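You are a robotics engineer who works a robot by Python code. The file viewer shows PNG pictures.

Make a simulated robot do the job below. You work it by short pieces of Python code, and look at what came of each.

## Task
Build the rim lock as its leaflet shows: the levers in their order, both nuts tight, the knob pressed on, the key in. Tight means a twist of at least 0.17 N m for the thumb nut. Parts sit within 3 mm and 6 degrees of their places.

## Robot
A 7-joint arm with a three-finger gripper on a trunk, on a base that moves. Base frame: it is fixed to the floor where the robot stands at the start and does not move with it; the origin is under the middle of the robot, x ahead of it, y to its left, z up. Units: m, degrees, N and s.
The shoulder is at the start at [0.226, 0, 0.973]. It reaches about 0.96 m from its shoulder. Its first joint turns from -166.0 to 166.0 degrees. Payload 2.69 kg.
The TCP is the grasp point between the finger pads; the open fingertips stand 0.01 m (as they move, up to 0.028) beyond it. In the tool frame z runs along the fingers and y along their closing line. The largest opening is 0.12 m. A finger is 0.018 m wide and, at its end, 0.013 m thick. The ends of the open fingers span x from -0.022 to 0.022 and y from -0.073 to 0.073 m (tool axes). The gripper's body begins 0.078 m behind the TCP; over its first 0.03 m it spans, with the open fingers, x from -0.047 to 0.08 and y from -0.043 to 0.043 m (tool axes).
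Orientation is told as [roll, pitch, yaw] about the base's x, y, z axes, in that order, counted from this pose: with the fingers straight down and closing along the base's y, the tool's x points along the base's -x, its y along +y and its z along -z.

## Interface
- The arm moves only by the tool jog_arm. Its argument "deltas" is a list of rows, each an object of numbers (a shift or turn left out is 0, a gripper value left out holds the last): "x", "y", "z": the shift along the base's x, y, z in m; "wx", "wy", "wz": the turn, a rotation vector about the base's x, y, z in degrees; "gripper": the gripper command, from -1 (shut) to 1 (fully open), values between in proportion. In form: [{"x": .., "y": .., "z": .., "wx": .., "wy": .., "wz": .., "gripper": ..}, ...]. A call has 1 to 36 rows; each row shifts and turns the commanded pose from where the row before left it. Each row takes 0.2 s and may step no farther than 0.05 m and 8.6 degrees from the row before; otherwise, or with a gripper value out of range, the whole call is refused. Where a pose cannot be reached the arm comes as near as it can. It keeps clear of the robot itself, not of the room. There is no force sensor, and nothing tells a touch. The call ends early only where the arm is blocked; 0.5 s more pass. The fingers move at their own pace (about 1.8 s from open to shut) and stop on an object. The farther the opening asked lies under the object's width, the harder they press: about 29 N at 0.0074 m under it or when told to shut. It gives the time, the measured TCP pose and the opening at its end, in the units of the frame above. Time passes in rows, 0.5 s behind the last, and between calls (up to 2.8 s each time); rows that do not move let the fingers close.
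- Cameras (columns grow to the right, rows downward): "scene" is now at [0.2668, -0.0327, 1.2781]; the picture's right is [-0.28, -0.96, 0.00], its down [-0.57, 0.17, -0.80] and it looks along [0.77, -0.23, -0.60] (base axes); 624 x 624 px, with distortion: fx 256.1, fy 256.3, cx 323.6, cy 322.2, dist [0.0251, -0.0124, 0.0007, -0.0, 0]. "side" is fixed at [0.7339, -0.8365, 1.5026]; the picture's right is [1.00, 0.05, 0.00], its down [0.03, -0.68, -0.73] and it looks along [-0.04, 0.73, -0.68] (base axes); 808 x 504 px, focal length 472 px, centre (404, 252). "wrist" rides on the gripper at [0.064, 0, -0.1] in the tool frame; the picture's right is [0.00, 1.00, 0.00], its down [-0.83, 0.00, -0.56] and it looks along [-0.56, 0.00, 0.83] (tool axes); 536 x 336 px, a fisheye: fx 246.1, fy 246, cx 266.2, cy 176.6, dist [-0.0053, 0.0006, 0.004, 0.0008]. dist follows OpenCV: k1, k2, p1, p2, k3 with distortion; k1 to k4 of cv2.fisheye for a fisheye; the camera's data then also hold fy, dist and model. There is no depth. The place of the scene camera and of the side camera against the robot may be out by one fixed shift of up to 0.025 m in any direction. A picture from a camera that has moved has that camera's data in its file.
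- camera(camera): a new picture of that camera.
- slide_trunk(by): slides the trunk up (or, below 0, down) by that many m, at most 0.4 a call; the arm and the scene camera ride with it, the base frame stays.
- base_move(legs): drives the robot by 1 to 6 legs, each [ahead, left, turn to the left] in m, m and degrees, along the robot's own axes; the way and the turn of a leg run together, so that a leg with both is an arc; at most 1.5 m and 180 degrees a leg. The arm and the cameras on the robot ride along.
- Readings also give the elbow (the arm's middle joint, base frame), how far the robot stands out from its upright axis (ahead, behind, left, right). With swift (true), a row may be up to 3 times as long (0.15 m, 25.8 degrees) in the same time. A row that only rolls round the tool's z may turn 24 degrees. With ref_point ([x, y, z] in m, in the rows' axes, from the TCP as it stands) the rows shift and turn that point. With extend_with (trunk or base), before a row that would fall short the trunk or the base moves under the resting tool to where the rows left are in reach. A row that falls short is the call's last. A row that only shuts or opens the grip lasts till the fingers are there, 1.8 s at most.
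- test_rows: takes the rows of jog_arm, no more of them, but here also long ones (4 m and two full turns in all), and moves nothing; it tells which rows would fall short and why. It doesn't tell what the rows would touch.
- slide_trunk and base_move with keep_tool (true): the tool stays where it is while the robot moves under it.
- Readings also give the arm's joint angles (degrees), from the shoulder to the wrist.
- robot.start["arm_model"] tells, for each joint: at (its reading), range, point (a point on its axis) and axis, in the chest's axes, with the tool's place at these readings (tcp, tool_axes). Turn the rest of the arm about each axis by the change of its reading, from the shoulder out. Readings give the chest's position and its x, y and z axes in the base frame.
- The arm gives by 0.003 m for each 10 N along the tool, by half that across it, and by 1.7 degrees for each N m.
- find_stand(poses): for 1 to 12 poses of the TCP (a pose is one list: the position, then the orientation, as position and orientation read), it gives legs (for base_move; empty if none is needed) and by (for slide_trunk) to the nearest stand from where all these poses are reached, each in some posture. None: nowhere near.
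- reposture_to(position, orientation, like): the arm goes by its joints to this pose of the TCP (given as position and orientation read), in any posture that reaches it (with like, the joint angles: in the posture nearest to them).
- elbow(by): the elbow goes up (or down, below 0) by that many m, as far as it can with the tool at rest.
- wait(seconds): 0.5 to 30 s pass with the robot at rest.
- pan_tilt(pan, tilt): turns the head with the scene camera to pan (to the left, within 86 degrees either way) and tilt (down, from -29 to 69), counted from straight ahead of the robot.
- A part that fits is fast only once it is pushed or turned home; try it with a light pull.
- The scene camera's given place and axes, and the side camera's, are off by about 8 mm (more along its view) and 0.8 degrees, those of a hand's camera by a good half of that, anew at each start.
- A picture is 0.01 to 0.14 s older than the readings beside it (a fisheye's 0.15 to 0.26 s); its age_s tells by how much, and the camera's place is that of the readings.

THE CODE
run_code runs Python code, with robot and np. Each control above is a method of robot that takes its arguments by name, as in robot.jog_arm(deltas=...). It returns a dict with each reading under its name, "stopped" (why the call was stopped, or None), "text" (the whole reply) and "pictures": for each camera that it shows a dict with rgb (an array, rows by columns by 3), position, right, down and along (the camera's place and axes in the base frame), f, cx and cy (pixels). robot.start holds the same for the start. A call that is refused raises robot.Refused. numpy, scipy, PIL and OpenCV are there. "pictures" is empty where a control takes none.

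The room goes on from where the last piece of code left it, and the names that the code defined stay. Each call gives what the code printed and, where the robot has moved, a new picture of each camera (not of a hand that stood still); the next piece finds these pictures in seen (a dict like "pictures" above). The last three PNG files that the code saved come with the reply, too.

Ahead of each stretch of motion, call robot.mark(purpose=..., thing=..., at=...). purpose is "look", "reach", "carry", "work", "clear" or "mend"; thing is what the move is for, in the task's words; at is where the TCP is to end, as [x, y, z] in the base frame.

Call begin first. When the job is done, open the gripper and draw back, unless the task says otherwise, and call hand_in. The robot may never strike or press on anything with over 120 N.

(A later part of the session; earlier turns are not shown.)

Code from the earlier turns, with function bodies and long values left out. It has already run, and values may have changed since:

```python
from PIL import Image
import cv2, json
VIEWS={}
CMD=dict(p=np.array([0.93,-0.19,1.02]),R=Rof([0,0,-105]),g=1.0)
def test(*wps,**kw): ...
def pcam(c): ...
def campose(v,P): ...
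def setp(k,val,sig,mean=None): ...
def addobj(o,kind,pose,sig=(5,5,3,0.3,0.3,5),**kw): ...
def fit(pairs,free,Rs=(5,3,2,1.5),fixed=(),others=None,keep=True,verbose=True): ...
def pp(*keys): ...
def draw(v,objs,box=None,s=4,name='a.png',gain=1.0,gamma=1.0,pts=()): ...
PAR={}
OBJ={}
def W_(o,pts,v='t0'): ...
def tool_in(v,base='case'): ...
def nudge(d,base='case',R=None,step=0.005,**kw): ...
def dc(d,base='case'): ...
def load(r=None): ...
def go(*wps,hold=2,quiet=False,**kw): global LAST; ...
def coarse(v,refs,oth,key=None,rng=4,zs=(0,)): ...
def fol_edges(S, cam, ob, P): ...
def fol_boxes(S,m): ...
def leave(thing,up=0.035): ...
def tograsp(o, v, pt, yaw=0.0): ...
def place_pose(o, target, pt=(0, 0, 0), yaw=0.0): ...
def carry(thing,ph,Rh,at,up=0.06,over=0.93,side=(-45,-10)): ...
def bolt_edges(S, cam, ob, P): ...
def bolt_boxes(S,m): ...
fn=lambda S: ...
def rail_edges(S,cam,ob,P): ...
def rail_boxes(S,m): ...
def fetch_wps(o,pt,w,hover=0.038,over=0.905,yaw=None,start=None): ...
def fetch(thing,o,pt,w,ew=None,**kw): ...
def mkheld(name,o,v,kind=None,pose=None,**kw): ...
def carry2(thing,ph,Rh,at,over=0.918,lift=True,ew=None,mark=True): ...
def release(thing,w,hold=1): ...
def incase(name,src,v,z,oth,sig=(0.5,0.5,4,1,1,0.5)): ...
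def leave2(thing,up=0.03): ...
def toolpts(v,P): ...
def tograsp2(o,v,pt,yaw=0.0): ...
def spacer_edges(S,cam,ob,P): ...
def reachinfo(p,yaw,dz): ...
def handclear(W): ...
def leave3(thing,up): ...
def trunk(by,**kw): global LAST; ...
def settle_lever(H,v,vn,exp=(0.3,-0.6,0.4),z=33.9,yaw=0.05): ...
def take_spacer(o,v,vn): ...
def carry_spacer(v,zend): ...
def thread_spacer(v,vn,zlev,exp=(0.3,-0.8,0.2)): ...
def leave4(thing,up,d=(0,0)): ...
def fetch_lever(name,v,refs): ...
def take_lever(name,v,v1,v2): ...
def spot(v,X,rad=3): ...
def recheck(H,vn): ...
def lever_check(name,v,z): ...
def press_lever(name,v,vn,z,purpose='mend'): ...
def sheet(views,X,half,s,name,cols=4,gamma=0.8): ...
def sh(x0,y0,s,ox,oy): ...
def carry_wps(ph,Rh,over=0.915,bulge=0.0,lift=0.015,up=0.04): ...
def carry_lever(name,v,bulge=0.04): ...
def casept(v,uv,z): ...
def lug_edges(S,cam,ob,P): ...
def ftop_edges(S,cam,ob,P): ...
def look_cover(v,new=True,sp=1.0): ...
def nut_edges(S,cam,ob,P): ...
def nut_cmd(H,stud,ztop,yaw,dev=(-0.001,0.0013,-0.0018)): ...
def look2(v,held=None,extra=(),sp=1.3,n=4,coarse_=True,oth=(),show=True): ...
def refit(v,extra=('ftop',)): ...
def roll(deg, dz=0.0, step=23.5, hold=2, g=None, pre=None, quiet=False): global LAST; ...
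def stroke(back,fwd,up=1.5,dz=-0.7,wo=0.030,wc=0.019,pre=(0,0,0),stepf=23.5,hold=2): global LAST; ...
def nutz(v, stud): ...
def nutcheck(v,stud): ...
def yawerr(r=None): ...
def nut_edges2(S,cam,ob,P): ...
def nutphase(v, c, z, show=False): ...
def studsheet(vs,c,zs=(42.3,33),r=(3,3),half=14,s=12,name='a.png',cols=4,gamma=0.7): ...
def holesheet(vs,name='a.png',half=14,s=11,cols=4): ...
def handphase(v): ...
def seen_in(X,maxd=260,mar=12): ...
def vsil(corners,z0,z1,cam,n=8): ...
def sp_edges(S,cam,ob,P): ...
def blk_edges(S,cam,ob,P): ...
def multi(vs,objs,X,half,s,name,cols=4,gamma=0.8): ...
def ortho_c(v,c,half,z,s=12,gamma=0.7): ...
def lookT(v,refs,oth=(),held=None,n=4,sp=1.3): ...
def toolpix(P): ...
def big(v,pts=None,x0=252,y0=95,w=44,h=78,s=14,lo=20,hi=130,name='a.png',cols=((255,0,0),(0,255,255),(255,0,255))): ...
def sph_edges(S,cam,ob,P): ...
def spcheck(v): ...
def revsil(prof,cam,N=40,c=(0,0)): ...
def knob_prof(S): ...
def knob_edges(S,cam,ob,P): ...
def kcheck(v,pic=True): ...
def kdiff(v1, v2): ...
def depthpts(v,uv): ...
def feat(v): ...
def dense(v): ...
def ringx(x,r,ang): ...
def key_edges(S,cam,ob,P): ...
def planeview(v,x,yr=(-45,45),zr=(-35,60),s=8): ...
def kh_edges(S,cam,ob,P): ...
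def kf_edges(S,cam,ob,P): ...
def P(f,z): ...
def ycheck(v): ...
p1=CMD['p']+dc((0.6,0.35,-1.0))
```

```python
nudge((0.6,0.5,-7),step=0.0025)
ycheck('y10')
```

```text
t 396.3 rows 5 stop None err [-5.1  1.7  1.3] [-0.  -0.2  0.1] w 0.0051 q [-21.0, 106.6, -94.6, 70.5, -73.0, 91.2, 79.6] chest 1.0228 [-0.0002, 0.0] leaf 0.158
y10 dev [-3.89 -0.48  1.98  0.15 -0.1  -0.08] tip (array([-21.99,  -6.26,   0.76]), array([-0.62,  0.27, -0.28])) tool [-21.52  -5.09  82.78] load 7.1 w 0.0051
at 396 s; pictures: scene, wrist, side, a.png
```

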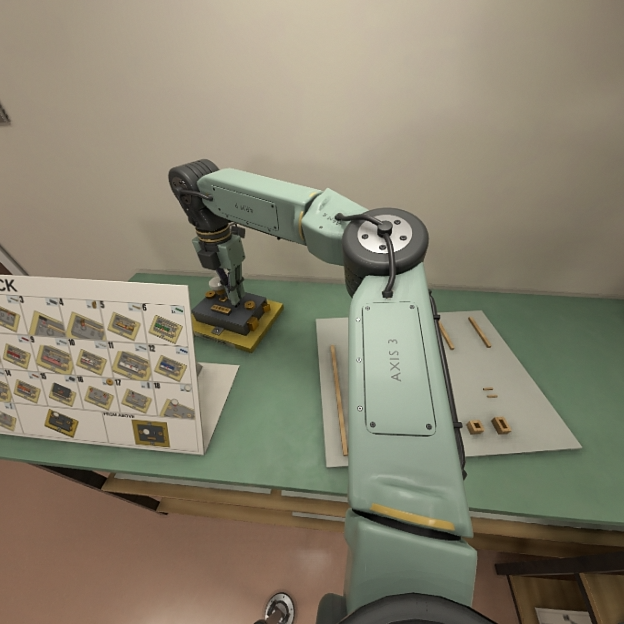

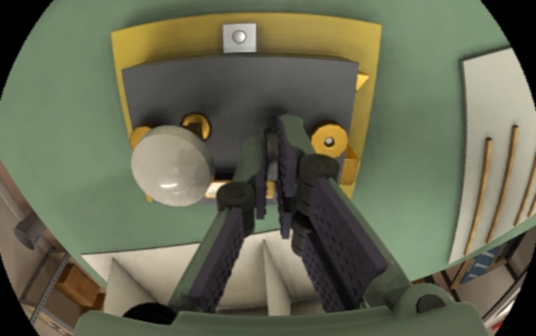

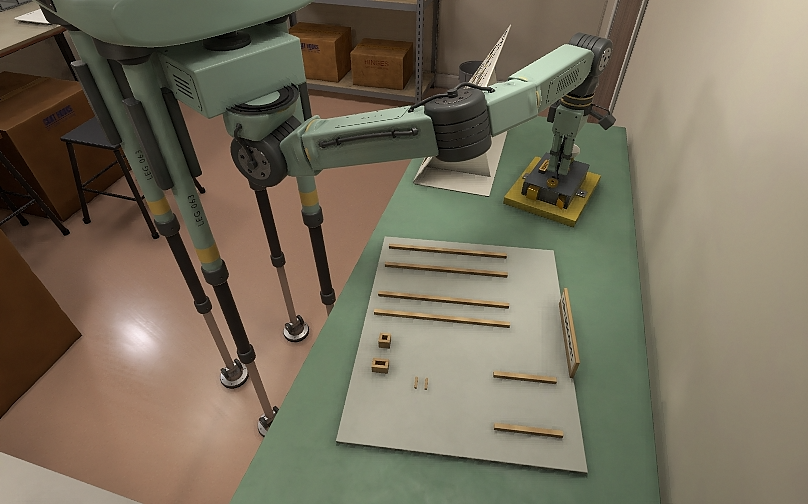

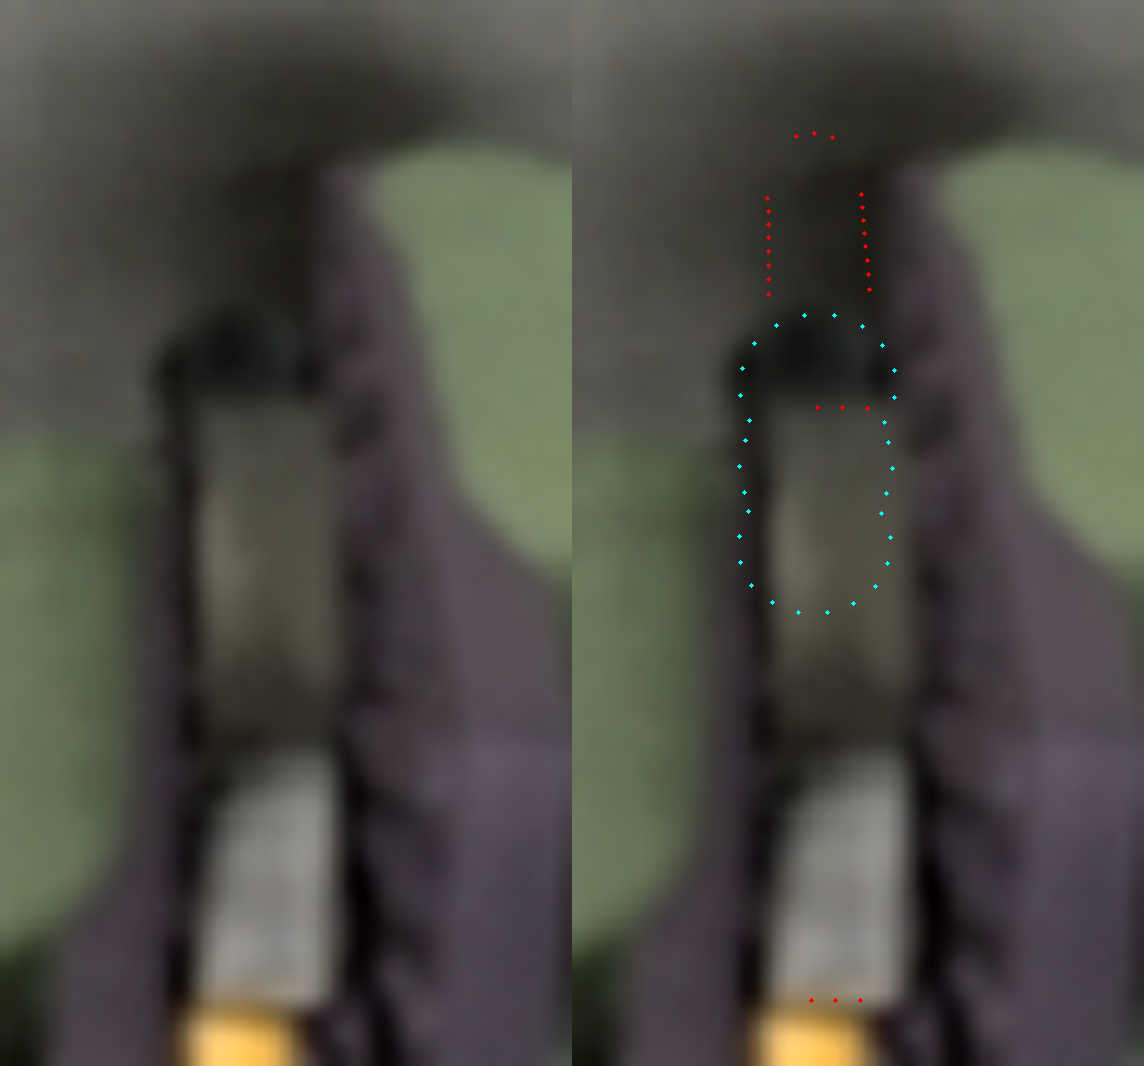

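```python
release('key',0.015,hold=2)
addobj('keyC','key',(-21.8,-5.7,63.1,0,0,-0.2),(1.5,1.5,0.3,2,2,3),on='case',fm=0.5,thr=3,bit=False,inner=False,Lsh=28)
look2('y11',None,('nutF',),oth=('keyC','knobC'))
fit([('keyC','y11')],['o_keyC'],Rs=(3,2,1.2),others={'y11':[]},keep=False); pp('o_keyC'); print(tool_in('y11'),load())
draw('y11',['keyC','knobC','khole'],box=(125,95,365,225),s=5,name='a.png',gamma=0.7)
```

```text
t 397.3 grip 0.0149 None err [-5.3  1.7 -0.1]
[('case', 62, 0.16), ('coverC', 54, 0.31)]
v_y11 [-3.8  -0.33  0.25  0.23 -0.05 -0.06] +- [0.27 0.28 0.22 0.15 0.17 0.1 ]
keyC@y11 n47 med0.18 in0.87
o_keyC [-21.81  -5.59  63.13  -0.31   1.37  -0.28] +- [0.07 0.83 0.3  1.99 0.25 0.48]
(array([-21.35,  -5.09,  81.05]), array([  0.18,   0.05, -90.15])) 2.4
at 397 s; pictures: scene, wrist, side, a.png
```

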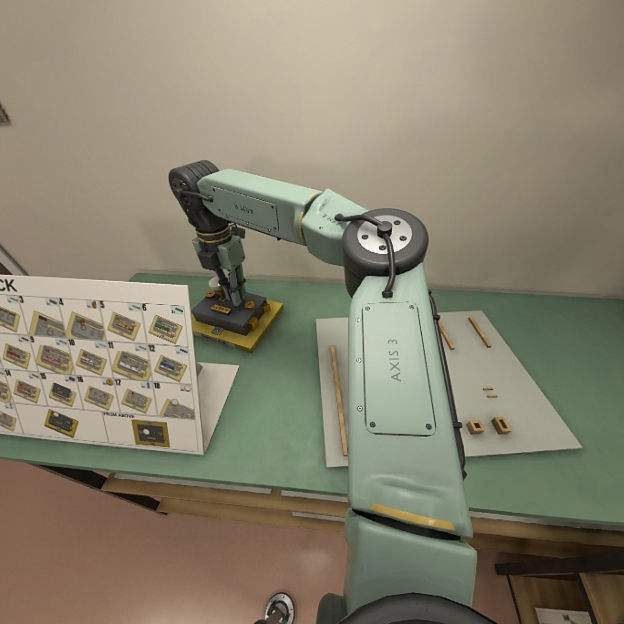

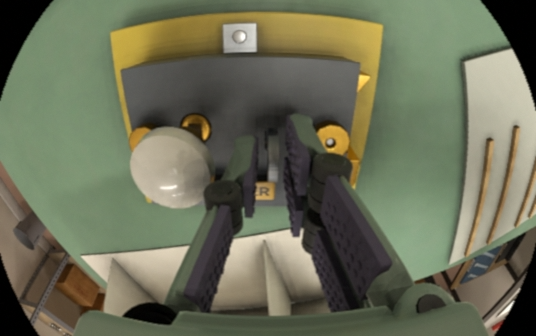

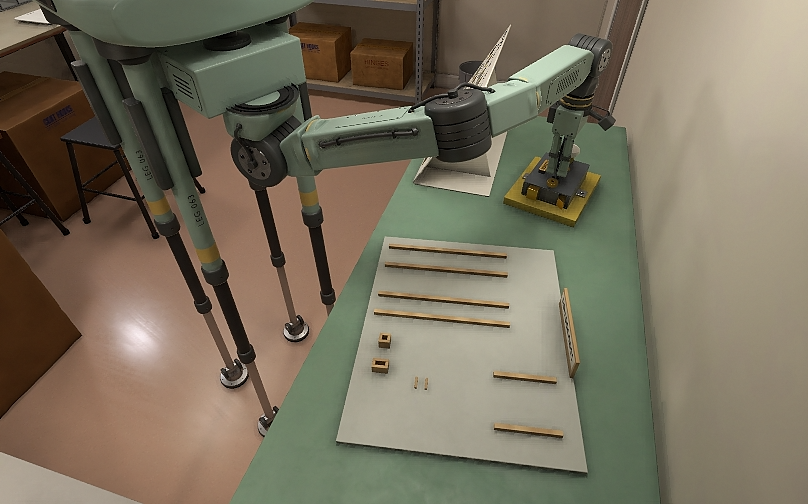

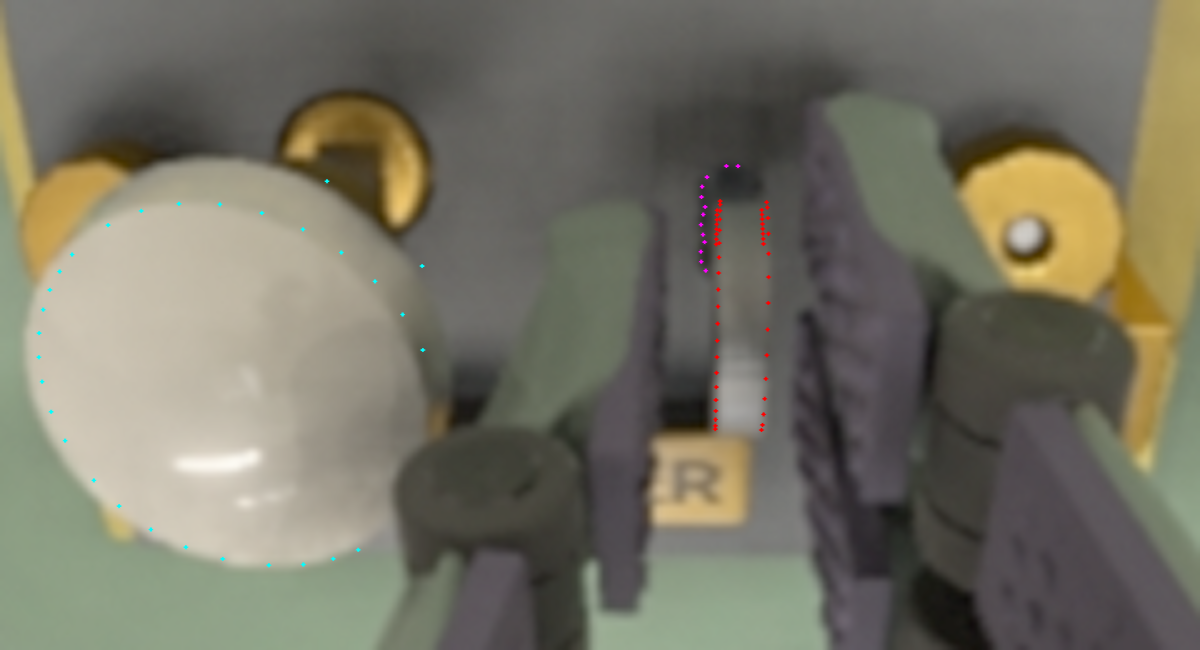

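```python
p0=CMD['p'].copy(); pe=p0+[-0.045,-0.075,0.115]
W=[(p0+[0,0,0.012],None,None,0.008),(p0+[0,0,0.036],None,None,0.014),(p0+[-0.005,-0.009,0.066],None,None,0.03),(pe,None,1.0,0.025)]
test(*W); print(handclear(W))
robot.mark(purpose='clear',thing='key',at=[float(v) for v in pe])
go(*W,hold=5)
look2('z0',None,('nutF',),oth=('keyC','knobC'))
addobj('nutN','nuttop',(-58.14,-6.02,45.4,0,0,0),(0.3,0.3,2,0.05,0.05,0.01),on='case',fm=0.3)
setp('o_keyC',PAR['o_keyC'].copy(),[1.5,1.5,1.5,2,2,3],[-21.8,-5.7,63.1,0,0,-0.2]); OBJ['keyC']['inner']=True
fit([('keyC','z0'),('keyC','y11')],['o_keyC'],Rs=(3,2,1.2),others={'y11':[],'z0':[]},keep=False); pp('o_keyC')
setp('o_knobC',[26.8,-10.8,56.6,0,0,0],[1.5,1.5,1.5,1,1,0.01])
fit([('knobC',v) for v in ('z0','y11','y3','y8')],['o_knobC'],Rs=(3,2,1.2),others={v:[] for v in ('z0','y11','y3','y8')},keep=False); pp('o_knobC')
fit([('nutN','z0')],['o_nutN'],Rs=(2,1.2),others={'z0':['keyC']},keep=False); pp('o_nutN')
cp,cR=campose('z0',PAR); u=pcam(((W_('case',[(0,0,50)],'z0')[0]-cp)@cR)[None])[0]
draw('z0',['keyC','knobC','coverC','nutN'],box=(int(u[0]-100),max(0,int(u[1]-80)),int(u[0]+100),int(u[1]+80)),s=6,name='a.png',gamma=0.75)
```

```text
every row is in reach
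(array([0.275, 0.186]), 11)
t 400.6 rows 16 stop None err [-4.7  3.2 -0. ] [0.1 0.2 0.1] w 0.1196 q [-8.3, 115.1, -84.5, 77.7, -66.1, 100.2, 77.9] chest 1.0213 [0.0, 0.0] leaf 0.228
[('case', 77, 0.09), ('coverC', 99, 0.17)]
v_z0 [-4.56  0.91  0.53  0.08 -0.08 -0.09] +- [0.55 0.51 0.47 0.15 0.14 0.1 ]
keyC@z0 n51 med0.10 in0.90 | keyC@y11 n54 med0.21 in0.74
o_keyC [-21.84  -5.05  63.06  -0.66   1.2   -0.51] +- [0.05 0.25 0.31 0.91 0.23 0.38]
knobC@z0 n38 med0.13 in0.97 | knobC@y11 n31 med0.23 in0.81 | knobC@y3 n39 med0.21 in0.77 | knobC@y8 n36 med0.11 in0.94
o_knobC [ 27.11 -10.77  56.99   0.14  -0.19  -0.  ] +- [0.18 0.21 0.18 0.3  0.27 0.01]
nutN@z0 n50 med0.12 in0.90
o_nutN [-58.23  -6.05  45.97   0.    -0.    -0.  ] +- [0.16 0.19 0.79 0.05 0.05 0.01]
at 401 s; pictures: scene, wrist, side, a.png
```

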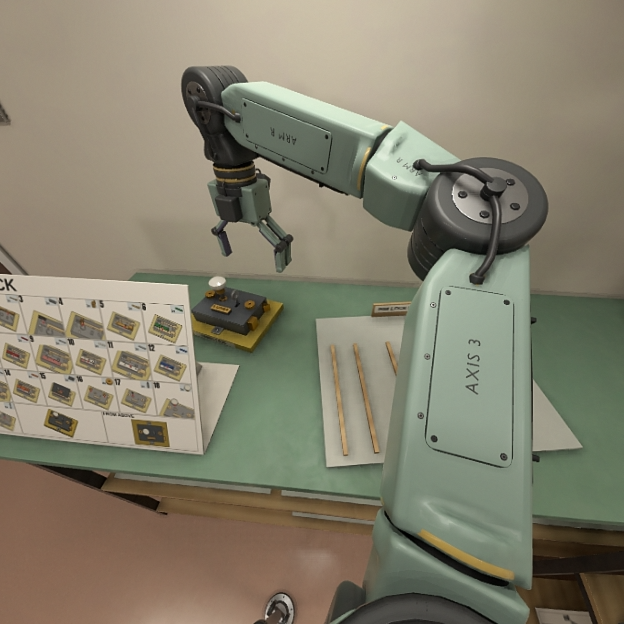

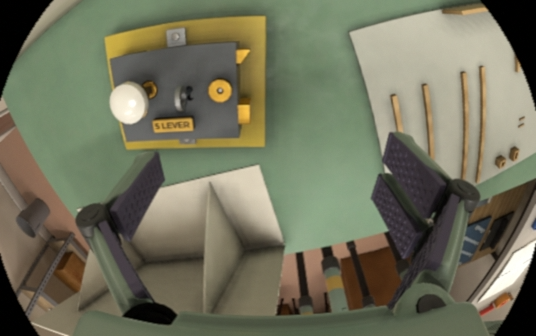

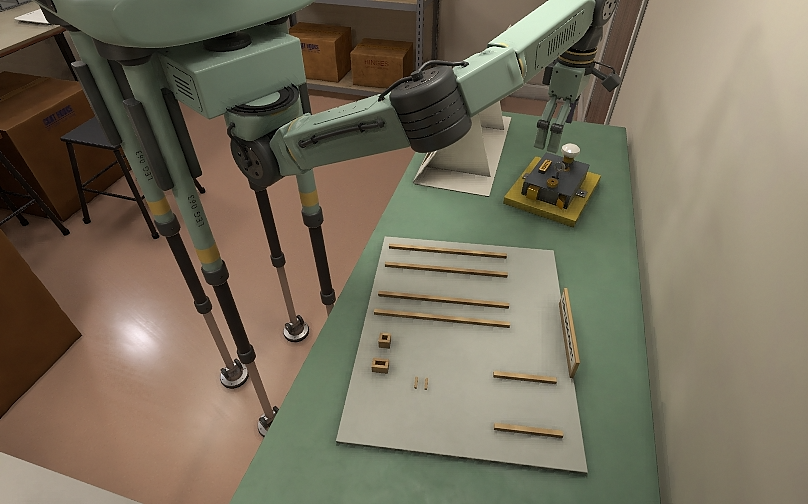

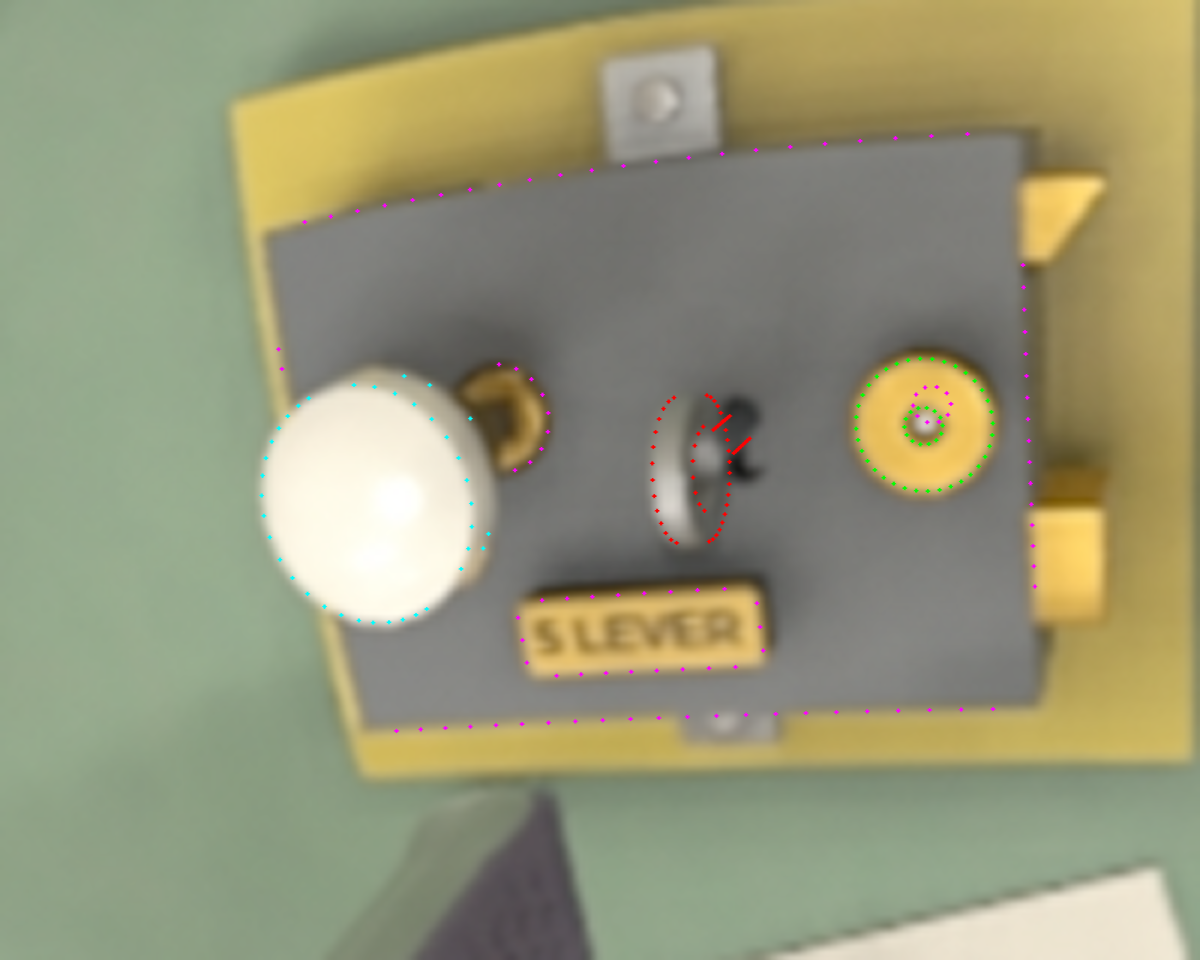

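```python
sc=np.mean([robot.camera(camera='scene')['pictures']['scene']['rgb'].astype(float) for _ in range(4)],0)
A=cv2.resize(sc[375:455,30:205],None,fx=7,fy=7,interpolation=cv2.INTER_CUBIC); B=cv2.resize(sc[268:356,150:325],None,fx=7,fy=7,interpolation=cv2.INTER_CUBIC)
Image.fromarray((255*(np.clip(np.vstack([A,B]),0,255)/255.)**0.75).astype(np.uint8)).save('a.png')
print([k for k in VIEWS if 'scene' in k or 'leaf' in k][:20])
import glob; print(sorted(glob.glob('*.png')))
```

```text
['t0_scene', 'c0_scene', 'c1_scene', 'l1_scene', 'l5_scene', 'l6_scene', 'l10_scene', 'l12_scene', 's6_scene', 'b4_scene', 'b7_scene', 'g0_scene', 'p3_scene', 'r7_scene', 'o5_scene', 'cv0_scene', 'cv2_scene', 'n0_scene']
['a.png', 'b.png', 'c.png', 'o_b0.png', 'o_f1.png', 'o_t0.png', 'x.png']
at 401 s; pictures: a.png
```

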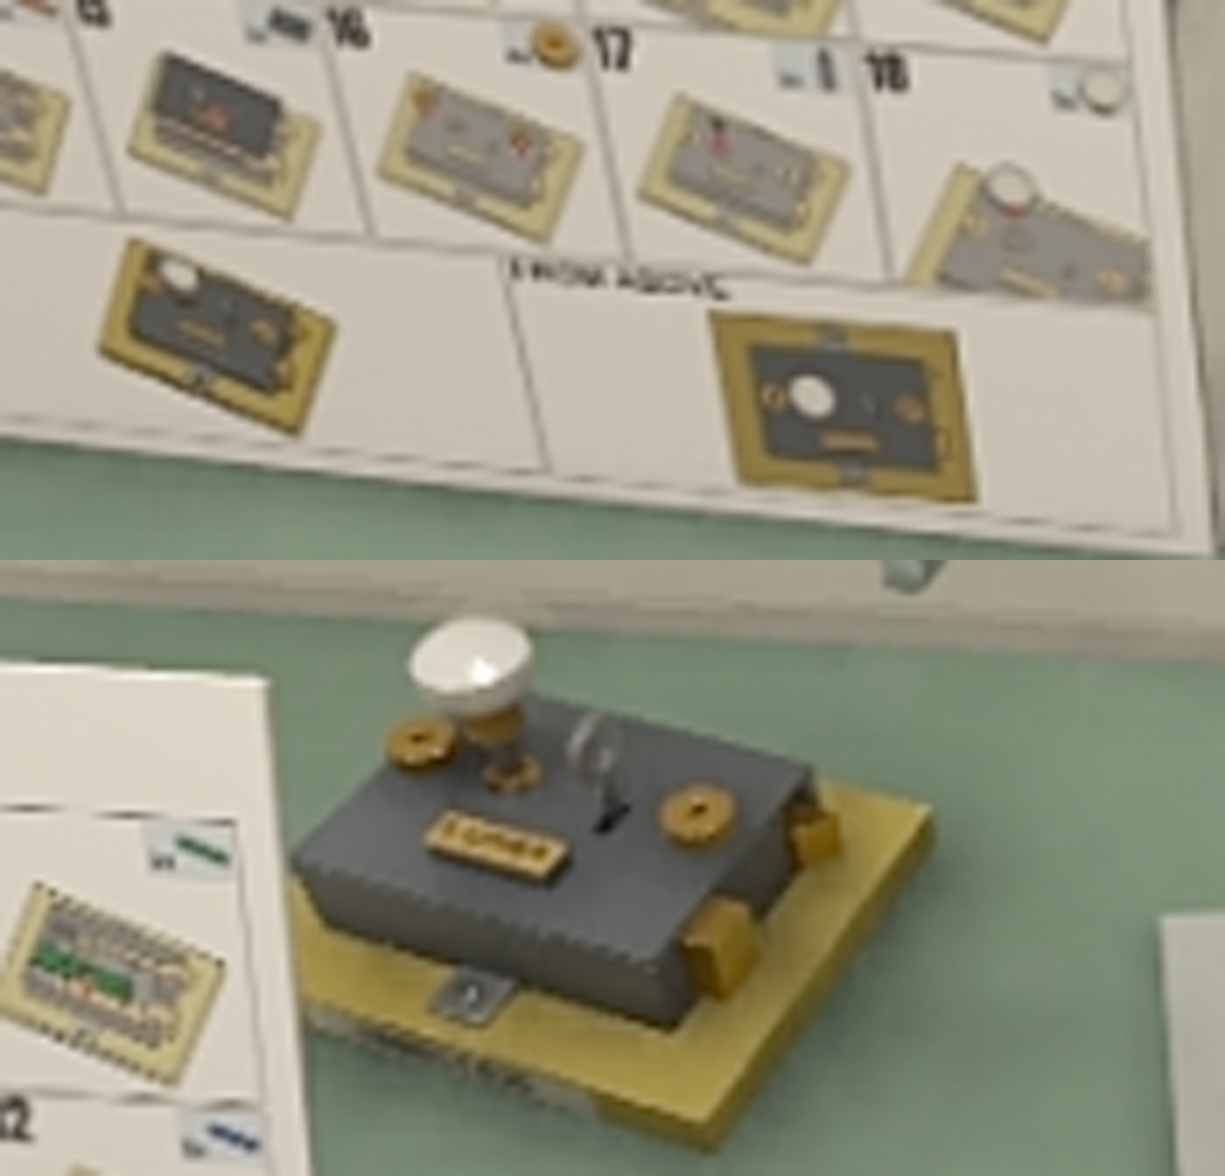

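Request:
hand_in()

```text
Handed in.
```

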